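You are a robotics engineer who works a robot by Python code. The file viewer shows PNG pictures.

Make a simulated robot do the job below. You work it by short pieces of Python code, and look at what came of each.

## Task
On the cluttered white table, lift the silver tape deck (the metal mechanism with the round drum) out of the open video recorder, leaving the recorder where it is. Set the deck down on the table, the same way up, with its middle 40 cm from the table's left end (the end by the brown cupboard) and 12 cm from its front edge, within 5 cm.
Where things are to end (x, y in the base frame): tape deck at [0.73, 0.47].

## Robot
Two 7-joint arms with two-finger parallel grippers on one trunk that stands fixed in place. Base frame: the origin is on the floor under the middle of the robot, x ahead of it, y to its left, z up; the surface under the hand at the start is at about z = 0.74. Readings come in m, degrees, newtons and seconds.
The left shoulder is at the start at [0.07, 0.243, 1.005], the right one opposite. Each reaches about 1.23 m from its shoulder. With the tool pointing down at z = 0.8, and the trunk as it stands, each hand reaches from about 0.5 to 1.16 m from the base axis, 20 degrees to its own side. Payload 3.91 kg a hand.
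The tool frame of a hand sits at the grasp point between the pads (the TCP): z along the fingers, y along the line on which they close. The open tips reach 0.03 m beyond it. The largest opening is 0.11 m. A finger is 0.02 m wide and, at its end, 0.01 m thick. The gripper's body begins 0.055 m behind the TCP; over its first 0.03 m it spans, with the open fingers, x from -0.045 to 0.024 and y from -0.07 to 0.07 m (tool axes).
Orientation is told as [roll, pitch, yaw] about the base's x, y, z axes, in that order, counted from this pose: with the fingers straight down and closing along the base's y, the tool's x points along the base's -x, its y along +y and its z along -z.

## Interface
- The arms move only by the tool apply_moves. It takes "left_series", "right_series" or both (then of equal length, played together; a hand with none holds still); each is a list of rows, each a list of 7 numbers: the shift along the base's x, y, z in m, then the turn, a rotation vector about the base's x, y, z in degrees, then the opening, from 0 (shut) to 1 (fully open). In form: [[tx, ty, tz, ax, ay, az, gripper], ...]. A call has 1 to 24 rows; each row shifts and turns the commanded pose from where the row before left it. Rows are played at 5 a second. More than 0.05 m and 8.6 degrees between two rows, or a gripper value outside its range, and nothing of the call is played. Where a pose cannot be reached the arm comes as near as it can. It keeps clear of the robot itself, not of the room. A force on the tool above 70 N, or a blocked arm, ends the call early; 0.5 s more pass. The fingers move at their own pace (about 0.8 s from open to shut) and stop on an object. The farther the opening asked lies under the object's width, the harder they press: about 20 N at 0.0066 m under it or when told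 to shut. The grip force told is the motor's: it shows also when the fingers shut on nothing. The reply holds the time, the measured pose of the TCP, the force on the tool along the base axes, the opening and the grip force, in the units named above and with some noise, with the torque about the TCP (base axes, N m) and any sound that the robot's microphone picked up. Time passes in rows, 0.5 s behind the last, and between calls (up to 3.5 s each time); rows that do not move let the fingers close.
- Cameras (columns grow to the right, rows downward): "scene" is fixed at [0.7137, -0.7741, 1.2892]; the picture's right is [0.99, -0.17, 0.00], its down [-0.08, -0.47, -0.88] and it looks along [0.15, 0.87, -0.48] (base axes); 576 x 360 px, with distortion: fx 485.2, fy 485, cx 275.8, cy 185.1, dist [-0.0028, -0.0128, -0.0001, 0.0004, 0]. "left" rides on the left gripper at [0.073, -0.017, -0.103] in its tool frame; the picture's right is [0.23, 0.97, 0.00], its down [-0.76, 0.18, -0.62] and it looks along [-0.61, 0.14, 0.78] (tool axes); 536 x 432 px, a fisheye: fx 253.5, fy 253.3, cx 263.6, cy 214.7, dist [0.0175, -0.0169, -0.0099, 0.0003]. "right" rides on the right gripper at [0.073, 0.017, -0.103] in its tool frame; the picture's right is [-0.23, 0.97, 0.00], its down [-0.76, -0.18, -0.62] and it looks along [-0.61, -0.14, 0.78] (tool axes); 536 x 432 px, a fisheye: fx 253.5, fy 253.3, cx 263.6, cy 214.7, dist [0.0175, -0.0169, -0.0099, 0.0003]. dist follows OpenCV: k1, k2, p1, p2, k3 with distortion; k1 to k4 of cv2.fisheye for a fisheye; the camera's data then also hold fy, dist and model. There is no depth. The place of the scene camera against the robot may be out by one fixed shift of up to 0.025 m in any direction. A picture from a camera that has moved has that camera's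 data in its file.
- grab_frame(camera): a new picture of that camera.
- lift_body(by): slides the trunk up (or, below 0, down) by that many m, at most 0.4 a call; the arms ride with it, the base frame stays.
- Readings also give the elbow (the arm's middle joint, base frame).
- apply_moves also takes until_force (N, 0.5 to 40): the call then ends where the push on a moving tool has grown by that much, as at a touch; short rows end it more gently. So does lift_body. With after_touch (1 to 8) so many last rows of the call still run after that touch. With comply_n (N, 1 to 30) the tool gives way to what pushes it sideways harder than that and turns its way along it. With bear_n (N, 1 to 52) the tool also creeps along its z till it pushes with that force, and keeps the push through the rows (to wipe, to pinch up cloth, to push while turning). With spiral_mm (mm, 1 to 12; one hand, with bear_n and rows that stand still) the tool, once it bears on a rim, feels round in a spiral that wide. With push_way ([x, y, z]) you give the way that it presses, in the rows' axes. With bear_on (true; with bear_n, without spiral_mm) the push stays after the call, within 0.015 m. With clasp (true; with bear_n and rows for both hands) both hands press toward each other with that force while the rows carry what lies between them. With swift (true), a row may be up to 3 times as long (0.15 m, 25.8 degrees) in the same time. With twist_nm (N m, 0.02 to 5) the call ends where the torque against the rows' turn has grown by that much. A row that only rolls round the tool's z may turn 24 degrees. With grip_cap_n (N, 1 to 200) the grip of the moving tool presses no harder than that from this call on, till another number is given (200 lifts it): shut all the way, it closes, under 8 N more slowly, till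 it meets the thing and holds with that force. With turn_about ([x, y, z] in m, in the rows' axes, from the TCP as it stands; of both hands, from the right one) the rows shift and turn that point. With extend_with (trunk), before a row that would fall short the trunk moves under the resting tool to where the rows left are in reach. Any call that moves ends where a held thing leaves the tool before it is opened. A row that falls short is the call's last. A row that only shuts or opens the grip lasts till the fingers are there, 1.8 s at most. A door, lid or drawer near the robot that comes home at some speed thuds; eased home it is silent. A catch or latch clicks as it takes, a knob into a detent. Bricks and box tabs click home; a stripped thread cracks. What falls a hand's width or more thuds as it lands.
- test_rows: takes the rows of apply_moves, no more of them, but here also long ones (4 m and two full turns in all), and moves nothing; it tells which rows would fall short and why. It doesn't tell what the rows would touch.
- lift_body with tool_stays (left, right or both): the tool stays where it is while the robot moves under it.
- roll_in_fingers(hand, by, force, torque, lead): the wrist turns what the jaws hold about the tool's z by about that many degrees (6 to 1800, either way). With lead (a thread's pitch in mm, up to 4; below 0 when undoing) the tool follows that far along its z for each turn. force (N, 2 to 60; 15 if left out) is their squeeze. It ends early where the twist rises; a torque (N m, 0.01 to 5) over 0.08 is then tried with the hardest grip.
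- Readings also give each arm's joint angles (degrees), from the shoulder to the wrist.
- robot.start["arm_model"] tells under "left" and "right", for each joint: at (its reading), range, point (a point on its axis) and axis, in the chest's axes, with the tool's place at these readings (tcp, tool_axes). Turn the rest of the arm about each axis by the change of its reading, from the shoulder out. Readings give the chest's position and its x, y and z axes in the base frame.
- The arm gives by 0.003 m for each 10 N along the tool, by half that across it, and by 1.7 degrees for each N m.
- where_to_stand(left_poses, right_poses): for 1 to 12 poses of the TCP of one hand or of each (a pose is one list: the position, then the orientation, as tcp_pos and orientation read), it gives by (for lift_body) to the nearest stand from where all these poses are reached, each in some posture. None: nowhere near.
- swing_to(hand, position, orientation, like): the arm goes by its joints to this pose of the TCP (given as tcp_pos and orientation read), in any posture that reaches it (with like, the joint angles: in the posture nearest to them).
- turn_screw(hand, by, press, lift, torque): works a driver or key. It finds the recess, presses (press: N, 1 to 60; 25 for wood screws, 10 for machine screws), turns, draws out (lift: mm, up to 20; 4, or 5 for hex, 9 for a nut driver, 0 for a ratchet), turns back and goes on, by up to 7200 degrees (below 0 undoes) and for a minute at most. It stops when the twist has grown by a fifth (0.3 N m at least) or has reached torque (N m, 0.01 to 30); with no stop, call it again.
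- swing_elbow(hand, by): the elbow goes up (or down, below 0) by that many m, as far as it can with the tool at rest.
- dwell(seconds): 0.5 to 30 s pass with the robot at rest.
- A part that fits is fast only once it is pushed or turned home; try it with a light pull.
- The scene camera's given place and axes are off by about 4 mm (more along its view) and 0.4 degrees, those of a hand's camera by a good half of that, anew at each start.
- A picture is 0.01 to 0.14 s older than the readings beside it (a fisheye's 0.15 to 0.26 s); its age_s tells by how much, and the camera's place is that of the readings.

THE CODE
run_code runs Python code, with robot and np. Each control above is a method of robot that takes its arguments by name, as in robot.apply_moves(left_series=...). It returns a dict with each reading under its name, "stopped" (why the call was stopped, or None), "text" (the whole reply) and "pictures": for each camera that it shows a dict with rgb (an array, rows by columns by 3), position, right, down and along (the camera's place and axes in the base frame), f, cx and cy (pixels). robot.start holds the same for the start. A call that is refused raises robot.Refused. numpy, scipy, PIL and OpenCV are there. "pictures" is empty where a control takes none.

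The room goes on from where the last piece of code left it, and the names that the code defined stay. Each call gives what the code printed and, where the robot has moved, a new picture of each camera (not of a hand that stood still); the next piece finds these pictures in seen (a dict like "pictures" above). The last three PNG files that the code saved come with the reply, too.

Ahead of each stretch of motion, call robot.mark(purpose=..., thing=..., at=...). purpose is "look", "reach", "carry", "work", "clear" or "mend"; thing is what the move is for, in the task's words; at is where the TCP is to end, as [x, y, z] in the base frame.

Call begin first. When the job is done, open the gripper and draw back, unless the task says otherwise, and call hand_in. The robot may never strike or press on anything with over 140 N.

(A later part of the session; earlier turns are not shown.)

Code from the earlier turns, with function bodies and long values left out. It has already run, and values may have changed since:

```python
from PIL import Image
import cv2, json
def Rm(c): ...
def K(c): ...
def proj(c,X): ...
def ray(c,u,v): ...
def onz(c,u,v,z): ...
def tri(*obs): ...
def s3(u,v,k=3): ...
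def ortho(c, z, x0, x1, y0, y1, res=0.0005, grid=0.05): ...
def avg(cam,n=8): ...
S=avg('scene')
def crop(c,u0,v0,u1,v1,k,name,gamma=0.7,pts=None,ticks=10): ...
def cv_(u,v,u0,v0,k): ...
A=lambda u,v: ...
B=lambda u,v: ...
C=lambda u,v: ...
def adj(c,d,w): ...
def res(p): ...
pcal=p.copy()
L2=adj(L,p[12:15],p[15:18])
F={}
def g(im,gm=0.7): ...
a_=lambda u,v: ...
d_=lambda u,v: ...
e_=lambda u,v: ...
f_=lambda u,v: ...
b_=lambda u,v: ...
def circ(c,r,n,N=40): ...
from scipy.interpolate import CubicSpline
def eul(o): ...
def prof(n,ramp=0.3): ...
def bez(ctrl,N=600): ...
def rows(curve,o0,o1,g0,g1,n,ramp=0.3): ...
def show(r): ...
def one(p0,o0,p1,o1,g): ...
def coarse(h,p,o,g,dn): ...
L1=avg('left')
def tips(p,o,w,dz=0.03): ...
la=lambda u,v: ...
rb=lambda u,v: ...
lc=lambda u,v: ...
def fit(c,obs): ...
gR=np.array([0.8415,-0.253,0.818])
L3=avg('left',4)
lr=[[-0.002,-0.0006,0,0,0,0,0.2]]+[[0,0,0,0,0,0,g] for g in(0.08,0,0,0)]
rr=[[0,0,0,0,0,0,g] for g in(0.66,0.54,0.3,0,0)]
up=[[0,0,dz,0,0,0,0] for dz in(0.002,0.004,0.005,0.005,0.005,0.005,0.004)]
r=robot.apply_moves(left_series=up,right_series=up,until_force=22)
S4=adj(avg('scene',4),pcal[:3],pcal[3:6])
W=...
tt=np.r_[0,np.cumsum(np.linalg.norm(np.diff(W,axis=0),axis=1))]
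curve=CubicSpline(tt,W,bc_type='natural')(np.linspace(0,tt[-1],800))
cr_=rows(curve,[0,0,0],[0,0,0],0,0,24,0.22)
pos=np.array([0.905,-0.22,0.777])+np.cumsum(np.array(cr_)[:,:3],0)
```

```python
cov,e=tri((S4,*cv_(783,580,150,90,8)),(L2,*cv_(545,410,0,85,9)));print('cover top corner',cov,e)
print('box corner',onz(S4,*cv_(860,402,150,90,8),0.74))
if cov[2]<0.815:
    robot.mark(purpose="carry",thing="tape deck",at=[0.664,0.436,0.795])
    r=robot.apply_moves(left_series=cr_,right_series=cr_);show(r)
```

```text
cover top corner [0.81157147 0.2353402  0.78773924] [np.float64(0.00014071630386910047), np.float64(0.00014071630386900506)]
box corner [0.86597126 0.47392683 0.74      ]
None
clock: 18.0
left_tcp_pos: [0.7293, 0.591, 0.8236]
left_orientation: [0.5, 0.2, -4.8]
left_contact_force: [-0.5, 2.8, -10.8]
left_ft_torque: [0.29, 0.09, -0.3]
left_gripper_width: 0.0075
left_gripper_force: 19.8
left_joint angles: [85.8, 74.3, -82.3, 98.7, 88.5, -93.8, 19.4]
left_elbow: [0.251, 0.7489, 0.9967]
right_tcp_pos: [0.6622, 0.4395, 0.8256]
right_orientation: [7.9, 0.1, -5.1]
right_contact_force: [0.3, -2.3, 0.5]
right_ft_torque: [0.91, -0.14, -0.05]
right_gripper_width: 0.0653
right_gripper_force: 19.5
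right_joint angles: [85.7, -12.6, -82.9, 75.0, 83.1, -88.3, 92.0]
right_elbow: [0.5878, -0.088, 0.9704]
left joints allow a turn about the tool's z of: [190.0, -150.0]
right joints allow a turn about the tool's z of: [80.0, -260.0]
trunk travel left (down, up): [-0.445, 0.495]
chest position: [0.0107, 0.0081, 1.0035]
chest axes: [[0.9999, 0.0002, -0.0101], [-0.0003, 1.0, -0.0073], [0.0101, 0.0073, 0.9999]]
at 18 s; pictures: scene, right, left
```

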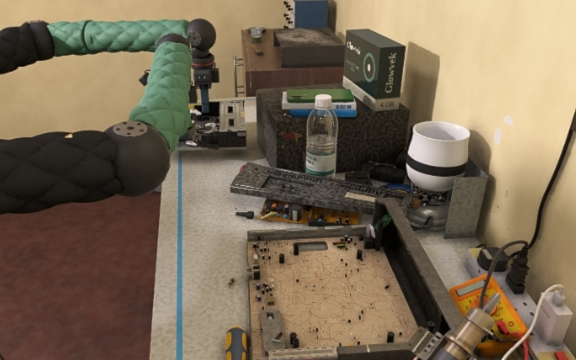

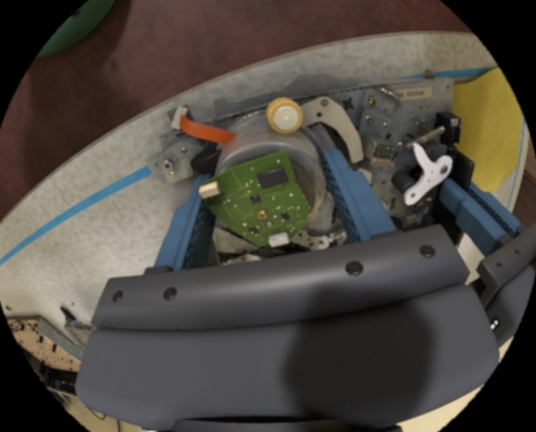

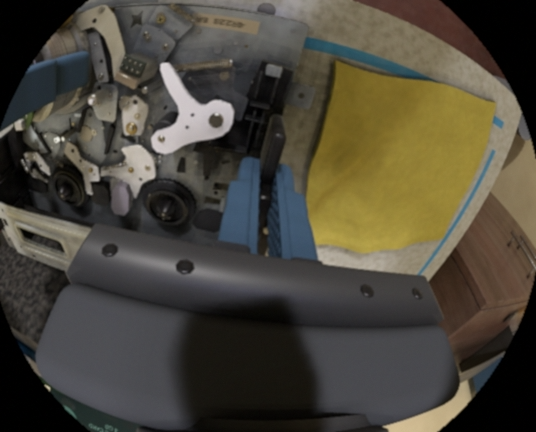

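```python
dn=[[0.001,-0.0013,-0.004,0,0,0,0]]*3+[[0,0,-0.0015,0,0,0,0]]*21
robot.mark(purpose="carry",thing="tape deck",at=[0.665,0.435,0.795])
r=robot.apply_moves(left_series=dn,right_series=dn,until_force=5);show(r)
```

```text
stopped in row 19 (left hand): the force on the tool changed by as much as was asked; the commanded pose now lies on the row's line, as far along as the tool got
clock: 22.4
left_tcp_pos: [0.7328, 0.5865, 0.7934]
left_orientation: [0.1, -0.2, -5.1]
left_contact_force: [-1.6, 4.5, -7.4]
left_ft_torque: [-0.04, 0.08, -0.29]
left_gripper_width: 0.0075
left_gripper_force: 19.8
left_joint angles: [83.1, 74.1, -82.6, 98.7, 87.5, -90.6, 19.4]
left_elbow: [0.2535, 0.7509, 0.9872]
right_tcp_pos: [0.6667, 0.4349, 0.792]
right_orientation: [8.1, 0.1, -5.3]
right_contact_force: [0.9, -4.6, -0.7]
right_ft_torque: [0.73, -0.11, -0.13]
right_gripper_width: 0.0649
right_gripper_force: 18.3
right_joint angles: [83.6, -12.0, -84.1, 75.4, 81.2, -86.8, 91.8]
right_elbow: [0.5897, -0.0931, 0.9491]
left joints allow a turn about the tool's z of: [190.0, -150.0]
right joints allow a turn about the tool's z of: [80.0, -260.0]
trunk travel left (down, up): [-0.449, 0.491]
chest position: [0.0106, 0.0078, 1.0035]
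chest axes: [[1.0, -0.0001, -0.0099], [0.0, 1.0, -0.0071], [0.0099, 0.0071, 0.9999]]
stopped in row 19 (left hand): the force on the tool changed by as much as was asked; the commanded pose now lies on the row's line, as far along as the tool got
at 22 s; pictures: scene, right, left
```

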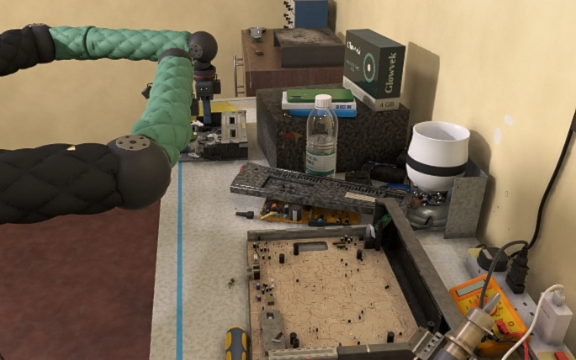

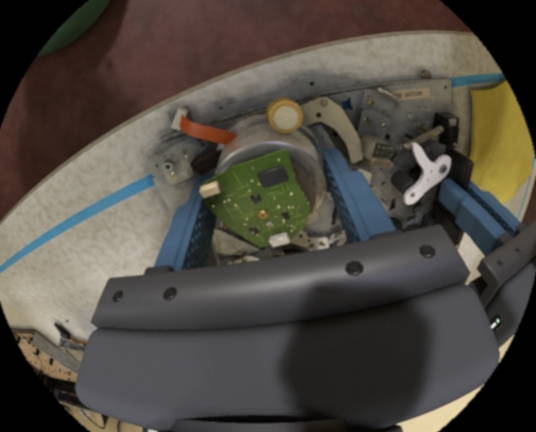

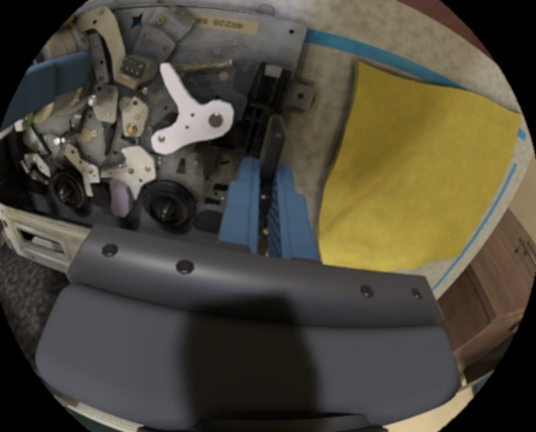

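```python
z=[0,0,0,0,0,0,0]
r=robot.apply_moves(left_series=[[0,0,-0.0012,0,0,0,0]]*2+[z,z],right_series=[[0,0,-0.0004,0,0,0,0]]*2+[z,z]);show(r)
```

```text
None
clock: 23.3
left_tcp_pos: [0.7337, 0.5863, 0.7926]
left_orientation: [-0.1, -0.3, -5.0]
left_contact_force: [0.1, 3.5, -5.7]
left_mean force: [-0.36, 4.03, -5.82]
left_ft_torque: [0.13, -0.31, -0.28]
left_gripper_width: 0.0075
left_gripper_force: 20.3
left_joint angles: [83.0, 74.1, -82.5, 98.7, 87.6, -90.3, 19.4]
left_elbow: [0.2526, 0.7512, 0.9878]
right_tcp_pos: [0.667, 0.4347, 0.7915]
right_orientation: [7.9, 0.1, -5.2]
right_contact_force: [0.4, -4.8, 0.7]
right_mean force: [0.44, -4.9, -0.17]
right_ft_torque: [0.94, -0.17, -0.27]
right_gripper_width: 0.0649
right_gripper_force: 18.3
right_joint angles: [83.5, -12.1, -84.2, 75.2, 81.3, -86.9, 91.7]
right_elbow: [0.587, -0.0928, 0.9492]
left joints allow a turn about the tool's z of: [190.0, -150.0]
right joints allow a turn about the tool's z of: [80.0, -260.0]
trunk travel left (down, up): [-0.449, 0.491]
chest position: [0.0104, 0.0076, 1.0035]
chest axes: [[1.0, -0.0002, -0.0097], [0.0001, 1.0, -0.0069], [0.0097, 0.0068, 0.9999]]
at 23 s; pictures: scene
```

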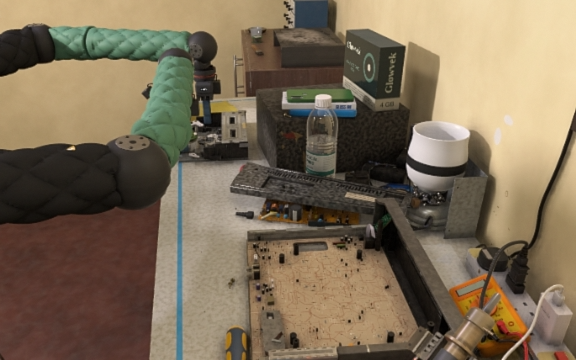

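```python
S5=adj(avg('scene',8),pcal[:3],pcal[3:6]);R5=avg('right',4);L5=avg('left',4)
sh=np.array([-0.1745,0.6893,-0.0265])
crop(S5,170,95,270,175,14,'a.png',gamma=0.7,pts=[F[k]+sh for k in F if k.startswith(('br N','wsmall','stud','ribbon'))])
crop(R5,110,40,500,230,4,'b.png',gamma=0.7)
crop(L5,100,0,400,200,5,'c.png',gamma=0.7)
```

```text
at 23 s; pictures: a.png, b.png, c.png
```

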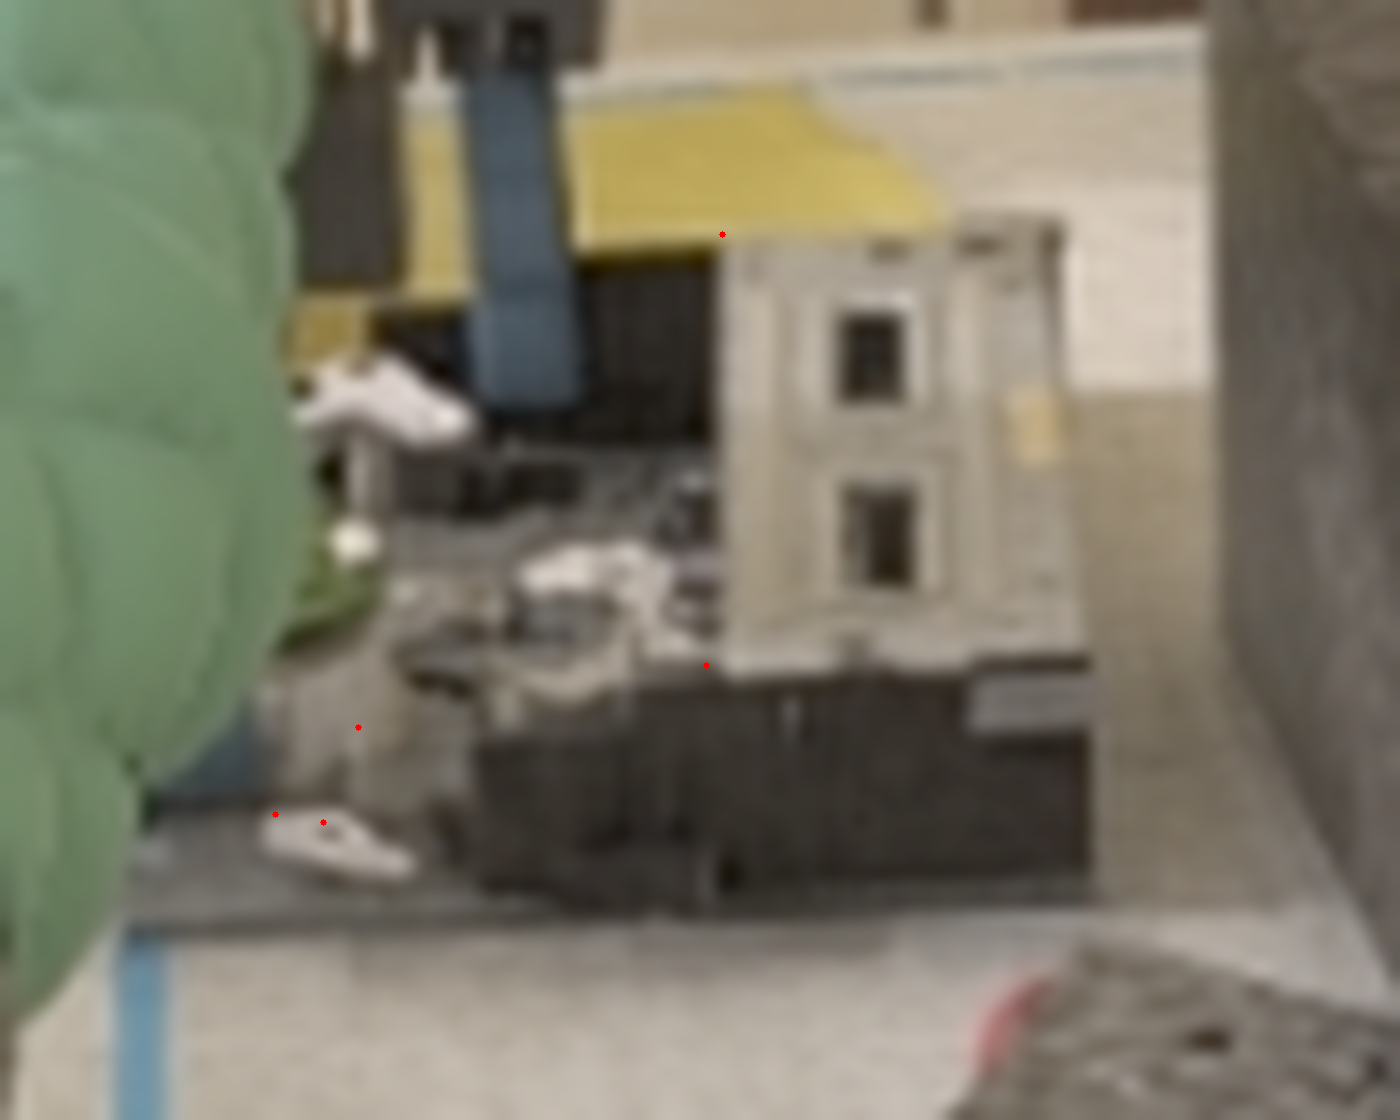

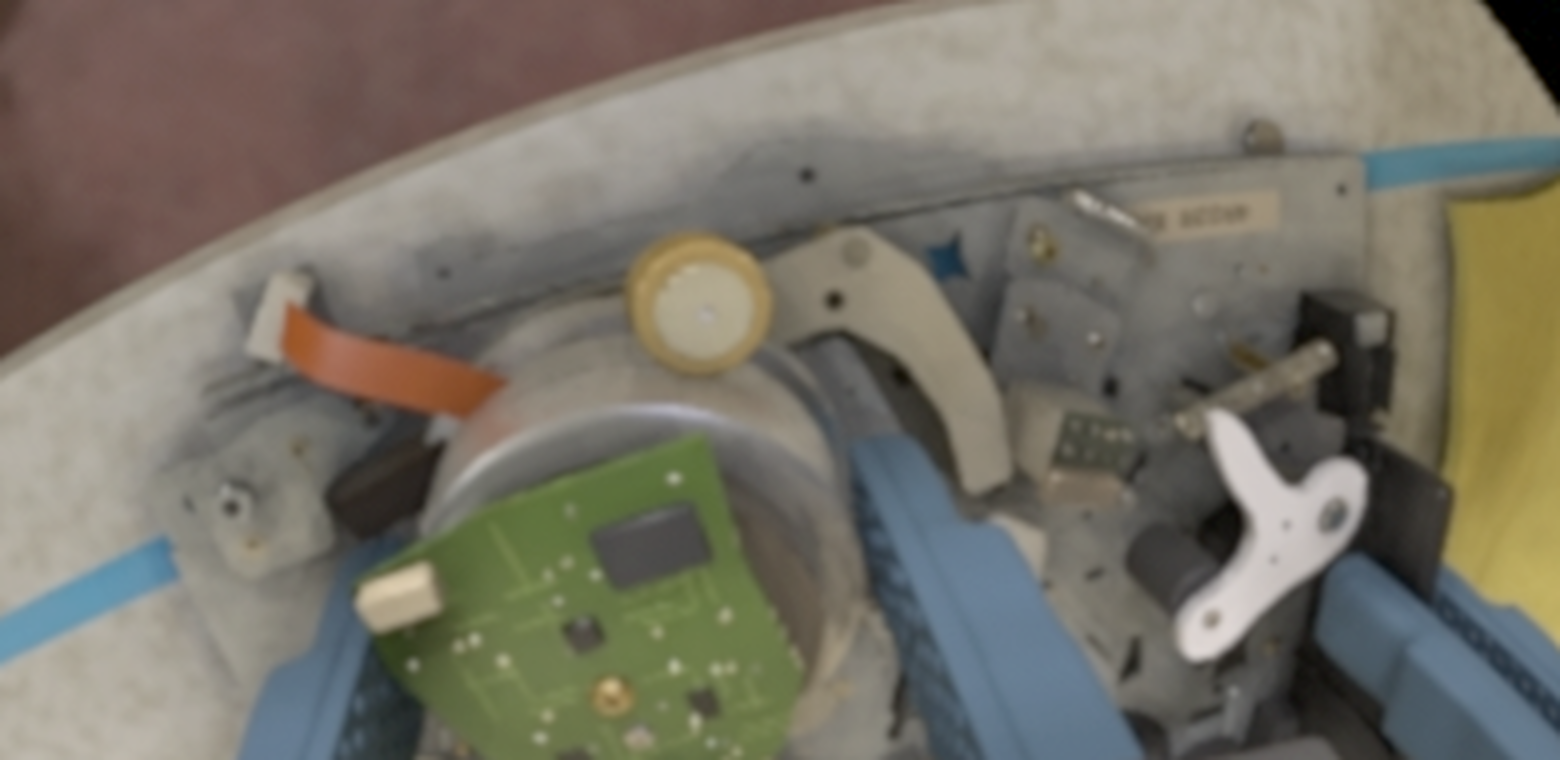

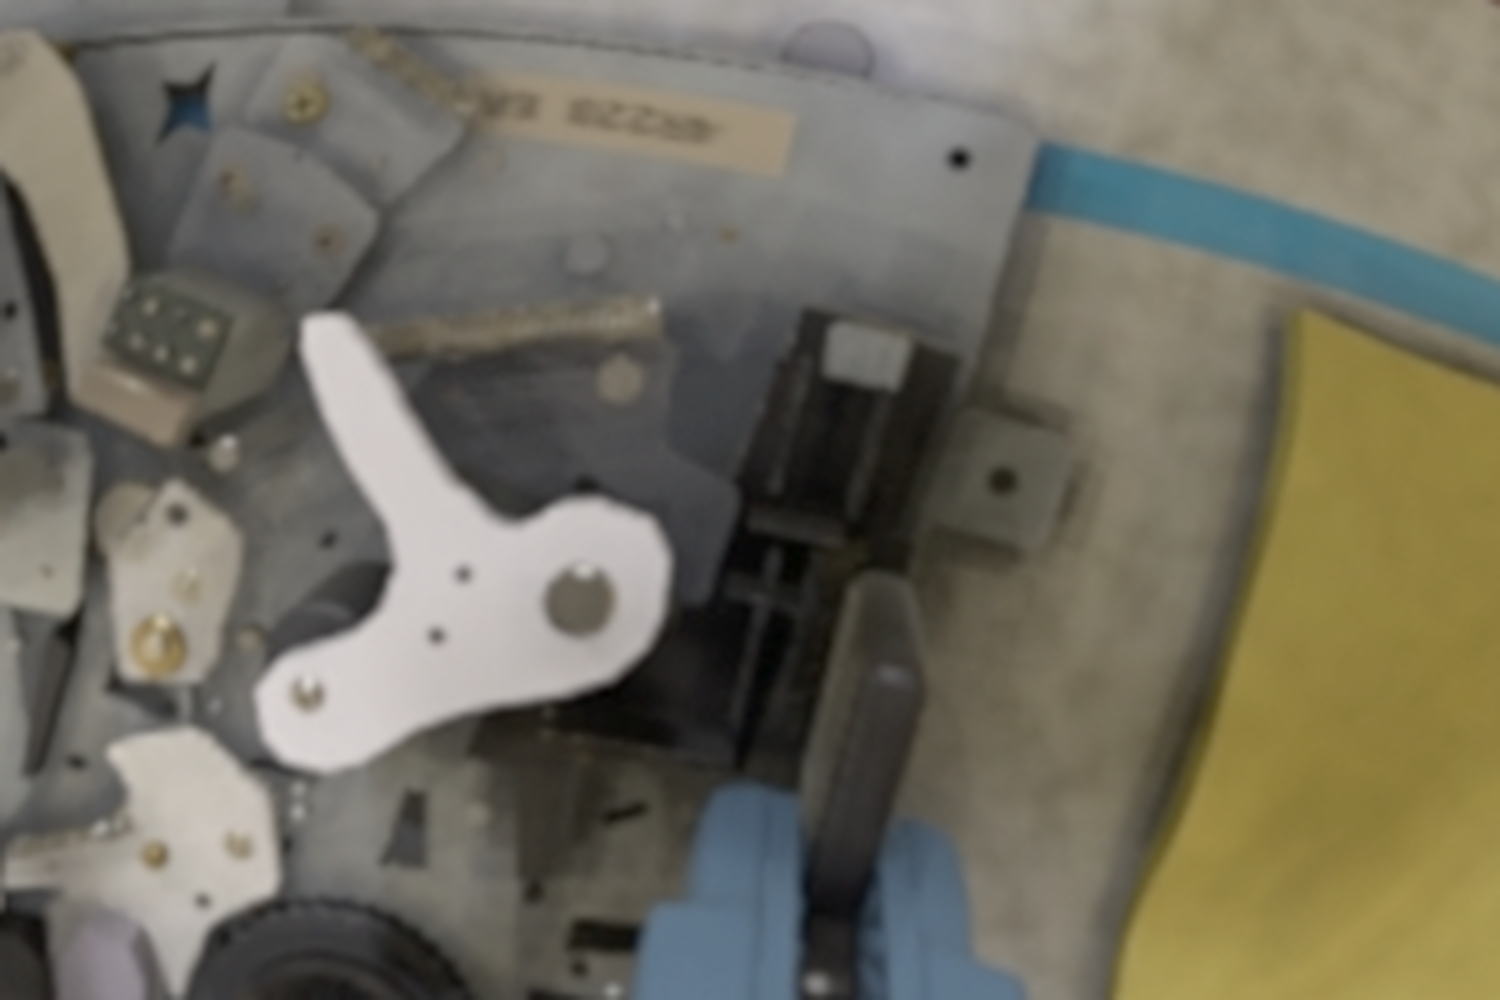

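```python
robot.mark(purpose="clear",thing="tape deck",at=[0.65,0.30,0.94])
lr=[[0,0,-0.0015,0,0,0,0]]+[[0,0,0,0,0,0,g] for g in(0.1,0.25,0.36,0.36,0.36)]
rr=[[0,0,-0.0015,0,0,0,0]]+[[0,0,0,0,0,0,g] for g in(0.6,0.72,0.8,0.8,0.8)]
l2=rows(bez([[0,0,0],[0,0,0.09],[0,0.0,0.13],[-0.02,0.04,0.16]]),[0,0,0],[0,0,0],0.36,0.36,12,0.35)
r2=rows(bez([[0,0,0],[0,-0.012,0.11],[0,-0.03,0.15],[-0.015,-0.135,0.15]]),[7,0,-4.5],[0,0,-4.5],0.8,0.8,12,0.35)
for i in range(12):
    a=float(np.clip((i-4)/5,0,1));l2[i][6]=0.36+0.64*a;r2[i][6]=0.8+0.2*a
print(np.cumsum(np.array(l2)[:,:3],0).round(3)[:7],np.cumsum(np.array(r2)[:,:4],0).round(3)[:7])
r=robot.apply_moves(left_series=lr+l2,right_series=rr+r2);show(r)
```

```text
[[-0.     0.     0.001]
 [-0.     0.     0.007]
 [-0.     0.     0.022]
 [-0.     0.     0.043]
 [-0.     0.001  0.065]
 [-0.001  0.003  0.087]
 [-0.003  0.006  0.109]] [[-0.000e+00 -0.000e+00  1.000e-03 -4.100e-02]
 [-0.000e+00 -1.000e-03  1.000e-02 -3.000e-01]
 [-0.000e+00 -4.000e-03  2.900e-02 -8.770e-01]
 [-0.000e+00 -8.000e-03  5.700e-02 -1.703e+00]
 [-1.000e-03 -1.600e-02  8.600e-02 -2.597e+00]
 [-2.000e-03 -3.000e-02  1.120e-01 -3.492e+00]
 [-4.000e-03 -5.100e-02  1.330e-01 -4.387e+00]]
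None
clock: 28.4
left_tcp_pos: [0.714, 0.6231, 0.9497]
left_orientation: [-0.4, -0.1, -4.4]
left_contact_force: [-0.8, -0.3, -0.2]
left_ft_torque: [0.01, 0.01, -0.01]
left_gripper_width: 0.11
left_gripper_force: 0.1
left_joint angles: [91.9, 75.5, -76.8, 96.3, 92.0, -104.2, 16.6]
left_elbow: [0.2408, 0.7563, 1.0208]
right_tcp_pos: [0.6525, 0.2973, 0.94]
right_orientation: [-0.4, 0.2, -5.0]
right_contact_force: [0.2, -0.2, 0.2]
right_ft_torque: [-0.01, -0.02, -0.01]
right_gripper_width: 0.1103
right_gripper_force: 0.0
right_joint angles: [94.3, -0.7, -80.5, 89.0, 93.9, -99.6, 95.3]
right_elbow: [0.6106, -0.1992, 1.0515]
left joints allow a turn about the tool's z of: [180.0, -150.0]
right joints allow a turn about the tool's z of: [80.0, -260.0]
trunk travel left (down, up): [-0.449, 0.491]
chest position: [0.0099, 0.0056, 1.0035]
chest axes: [[1.0, 0.0, -0.0092], [0.0, 1.0, -0.0057], [0.0092, 0.0057, 0.9999]]
at 28 s; pictures: scene, right, left
```

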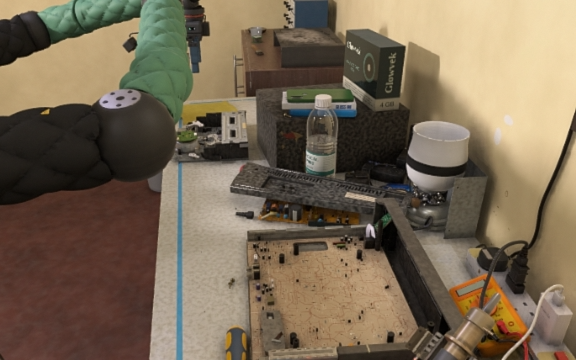

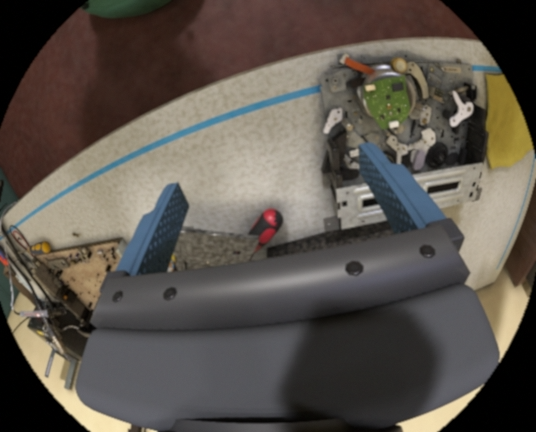

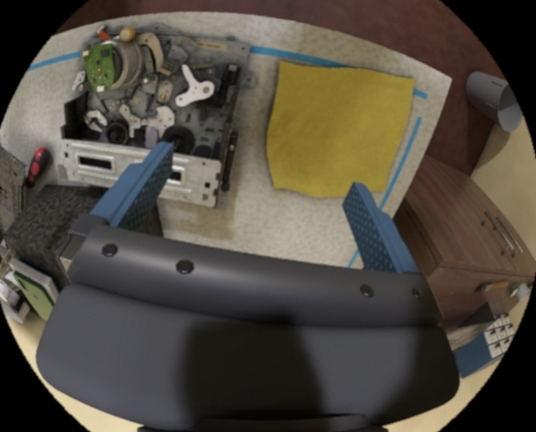

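```python
S6=adj(avg('scene',6),pcal[:3],pcal[3:6]);L6=avg('left',4);R6=avg('right',4)
Image.fromarray(g(ortho(L6,0.745,0.57,0.92,0.25,0.92,res=0.0005))).save('a.png') if callable(g) else None
gm=lambda im:(255*(im/255.)**0.7).astype(np.uint8)
Image.fromarray(gm(ortho(L6,0.745,0.57,0.92,0.25,0.92,res=0.0005))).save('a.png')
Image.fromarray(gm(ortho(L6,0.792,0.57,0.92,0.25,0.92,res=0.0005))).save('b.png')
im=np.concatenate([S['rgb'][:,150:],S6['rgb'][:,150:]],1)
Image.fromarray(cv2.resize(im,None,fx=2,fy=2,interpolation=cv2.INTER_CUBIC)).save('c.png')
for nm,(u0,v0,u1,v1) in {'recorder front panel':(385,195,445,270),'recorder near edge':(245,228,272,358),'cover':(345,185,378,210),'screwdriver':(222,325,250,358)}.items():
    a=cv2.cvtColor(S['rgb'][v0:v1,u0:u1],cv2.COLOR_RGB2GRAY).astype(np.float32);b=cv2.cvtColor(S6['rgb'][v0:v1,u0:u1],cv2.COLOR_RGB2GRAY).astype(np.float32)
    print(nm,'pixel shift',np.round(cv2.phaseCorrelate(a,b)[0],2))
```

```text
recorder front panel pixel shift [-0.01  0.53]
recorder near edge pixel shift [0.39 0.51]
cover pixel shift [0.04 0.5 ]
screwdriver pixel shift [ 0.03 -0.05]
at 28 s; pictures: a.png, b.png, c.png
```

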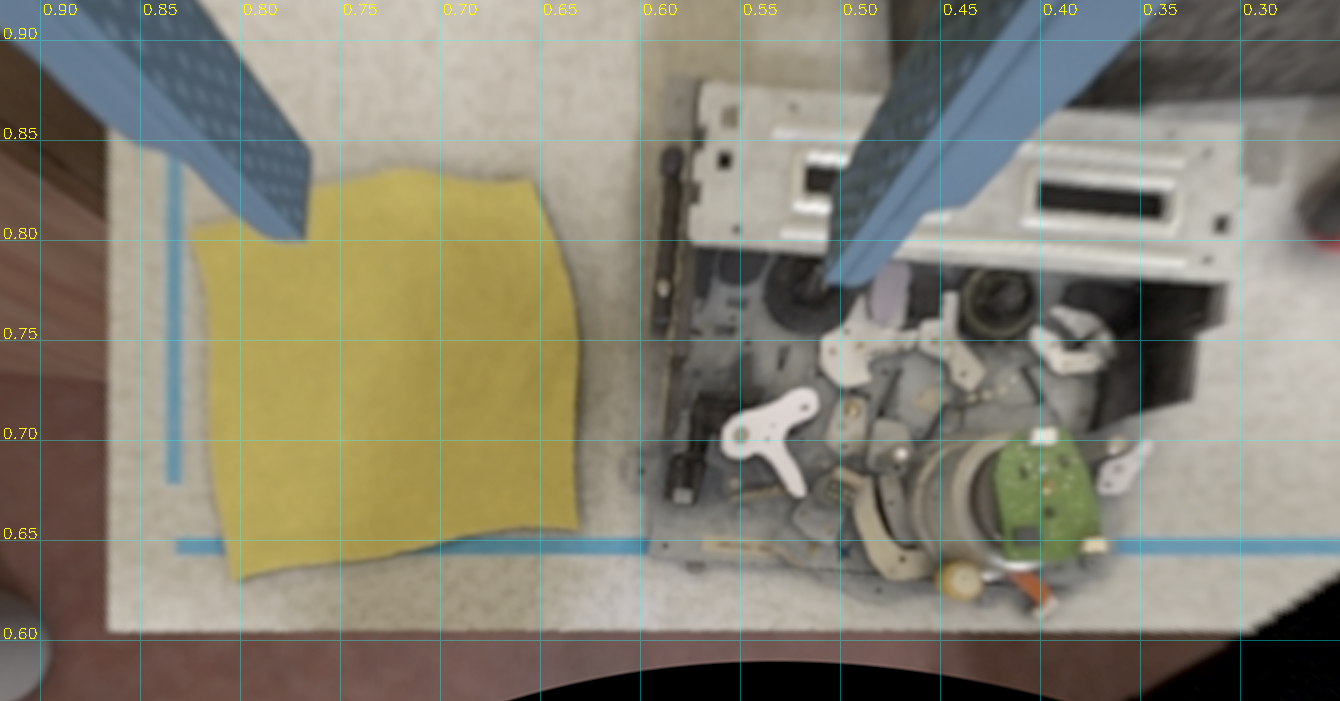

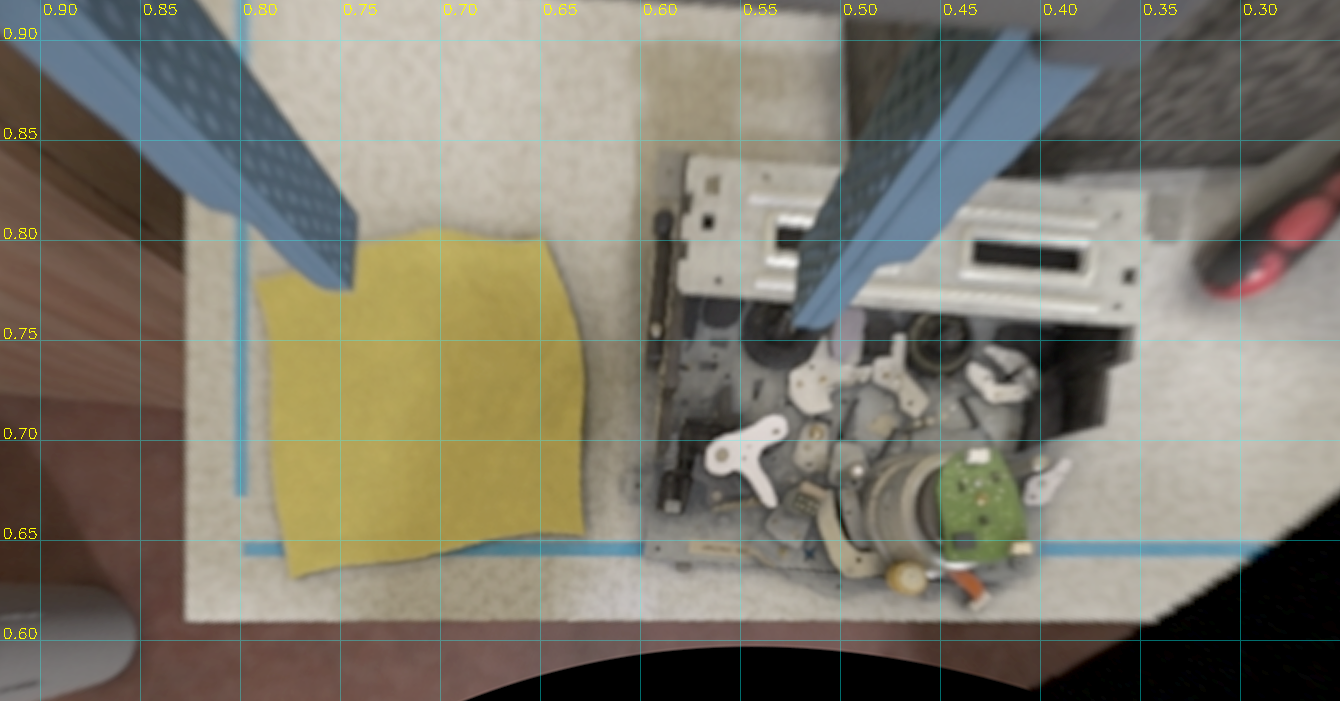

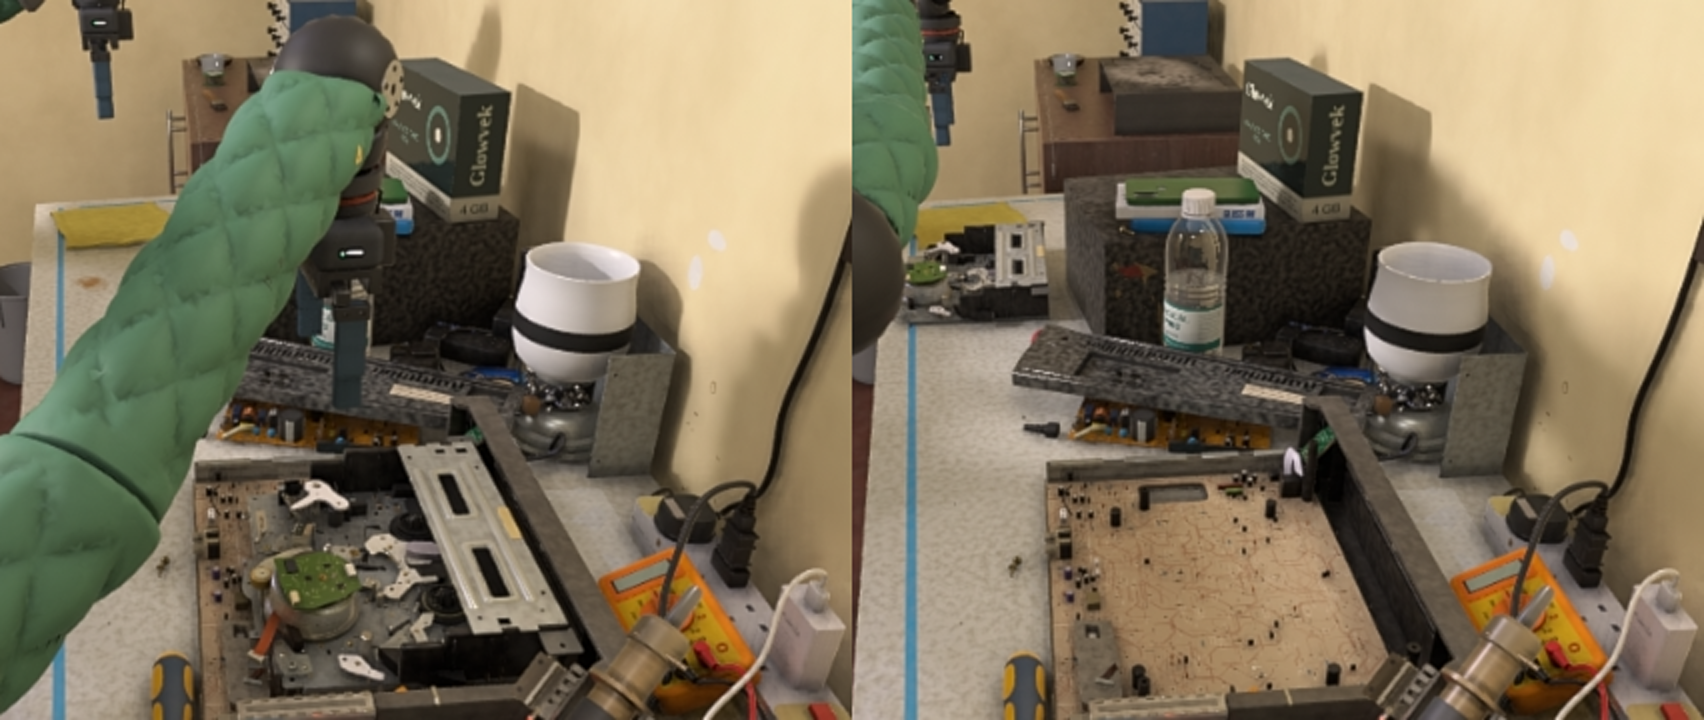

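Request:
hand_in()

```text
Handed in.
```

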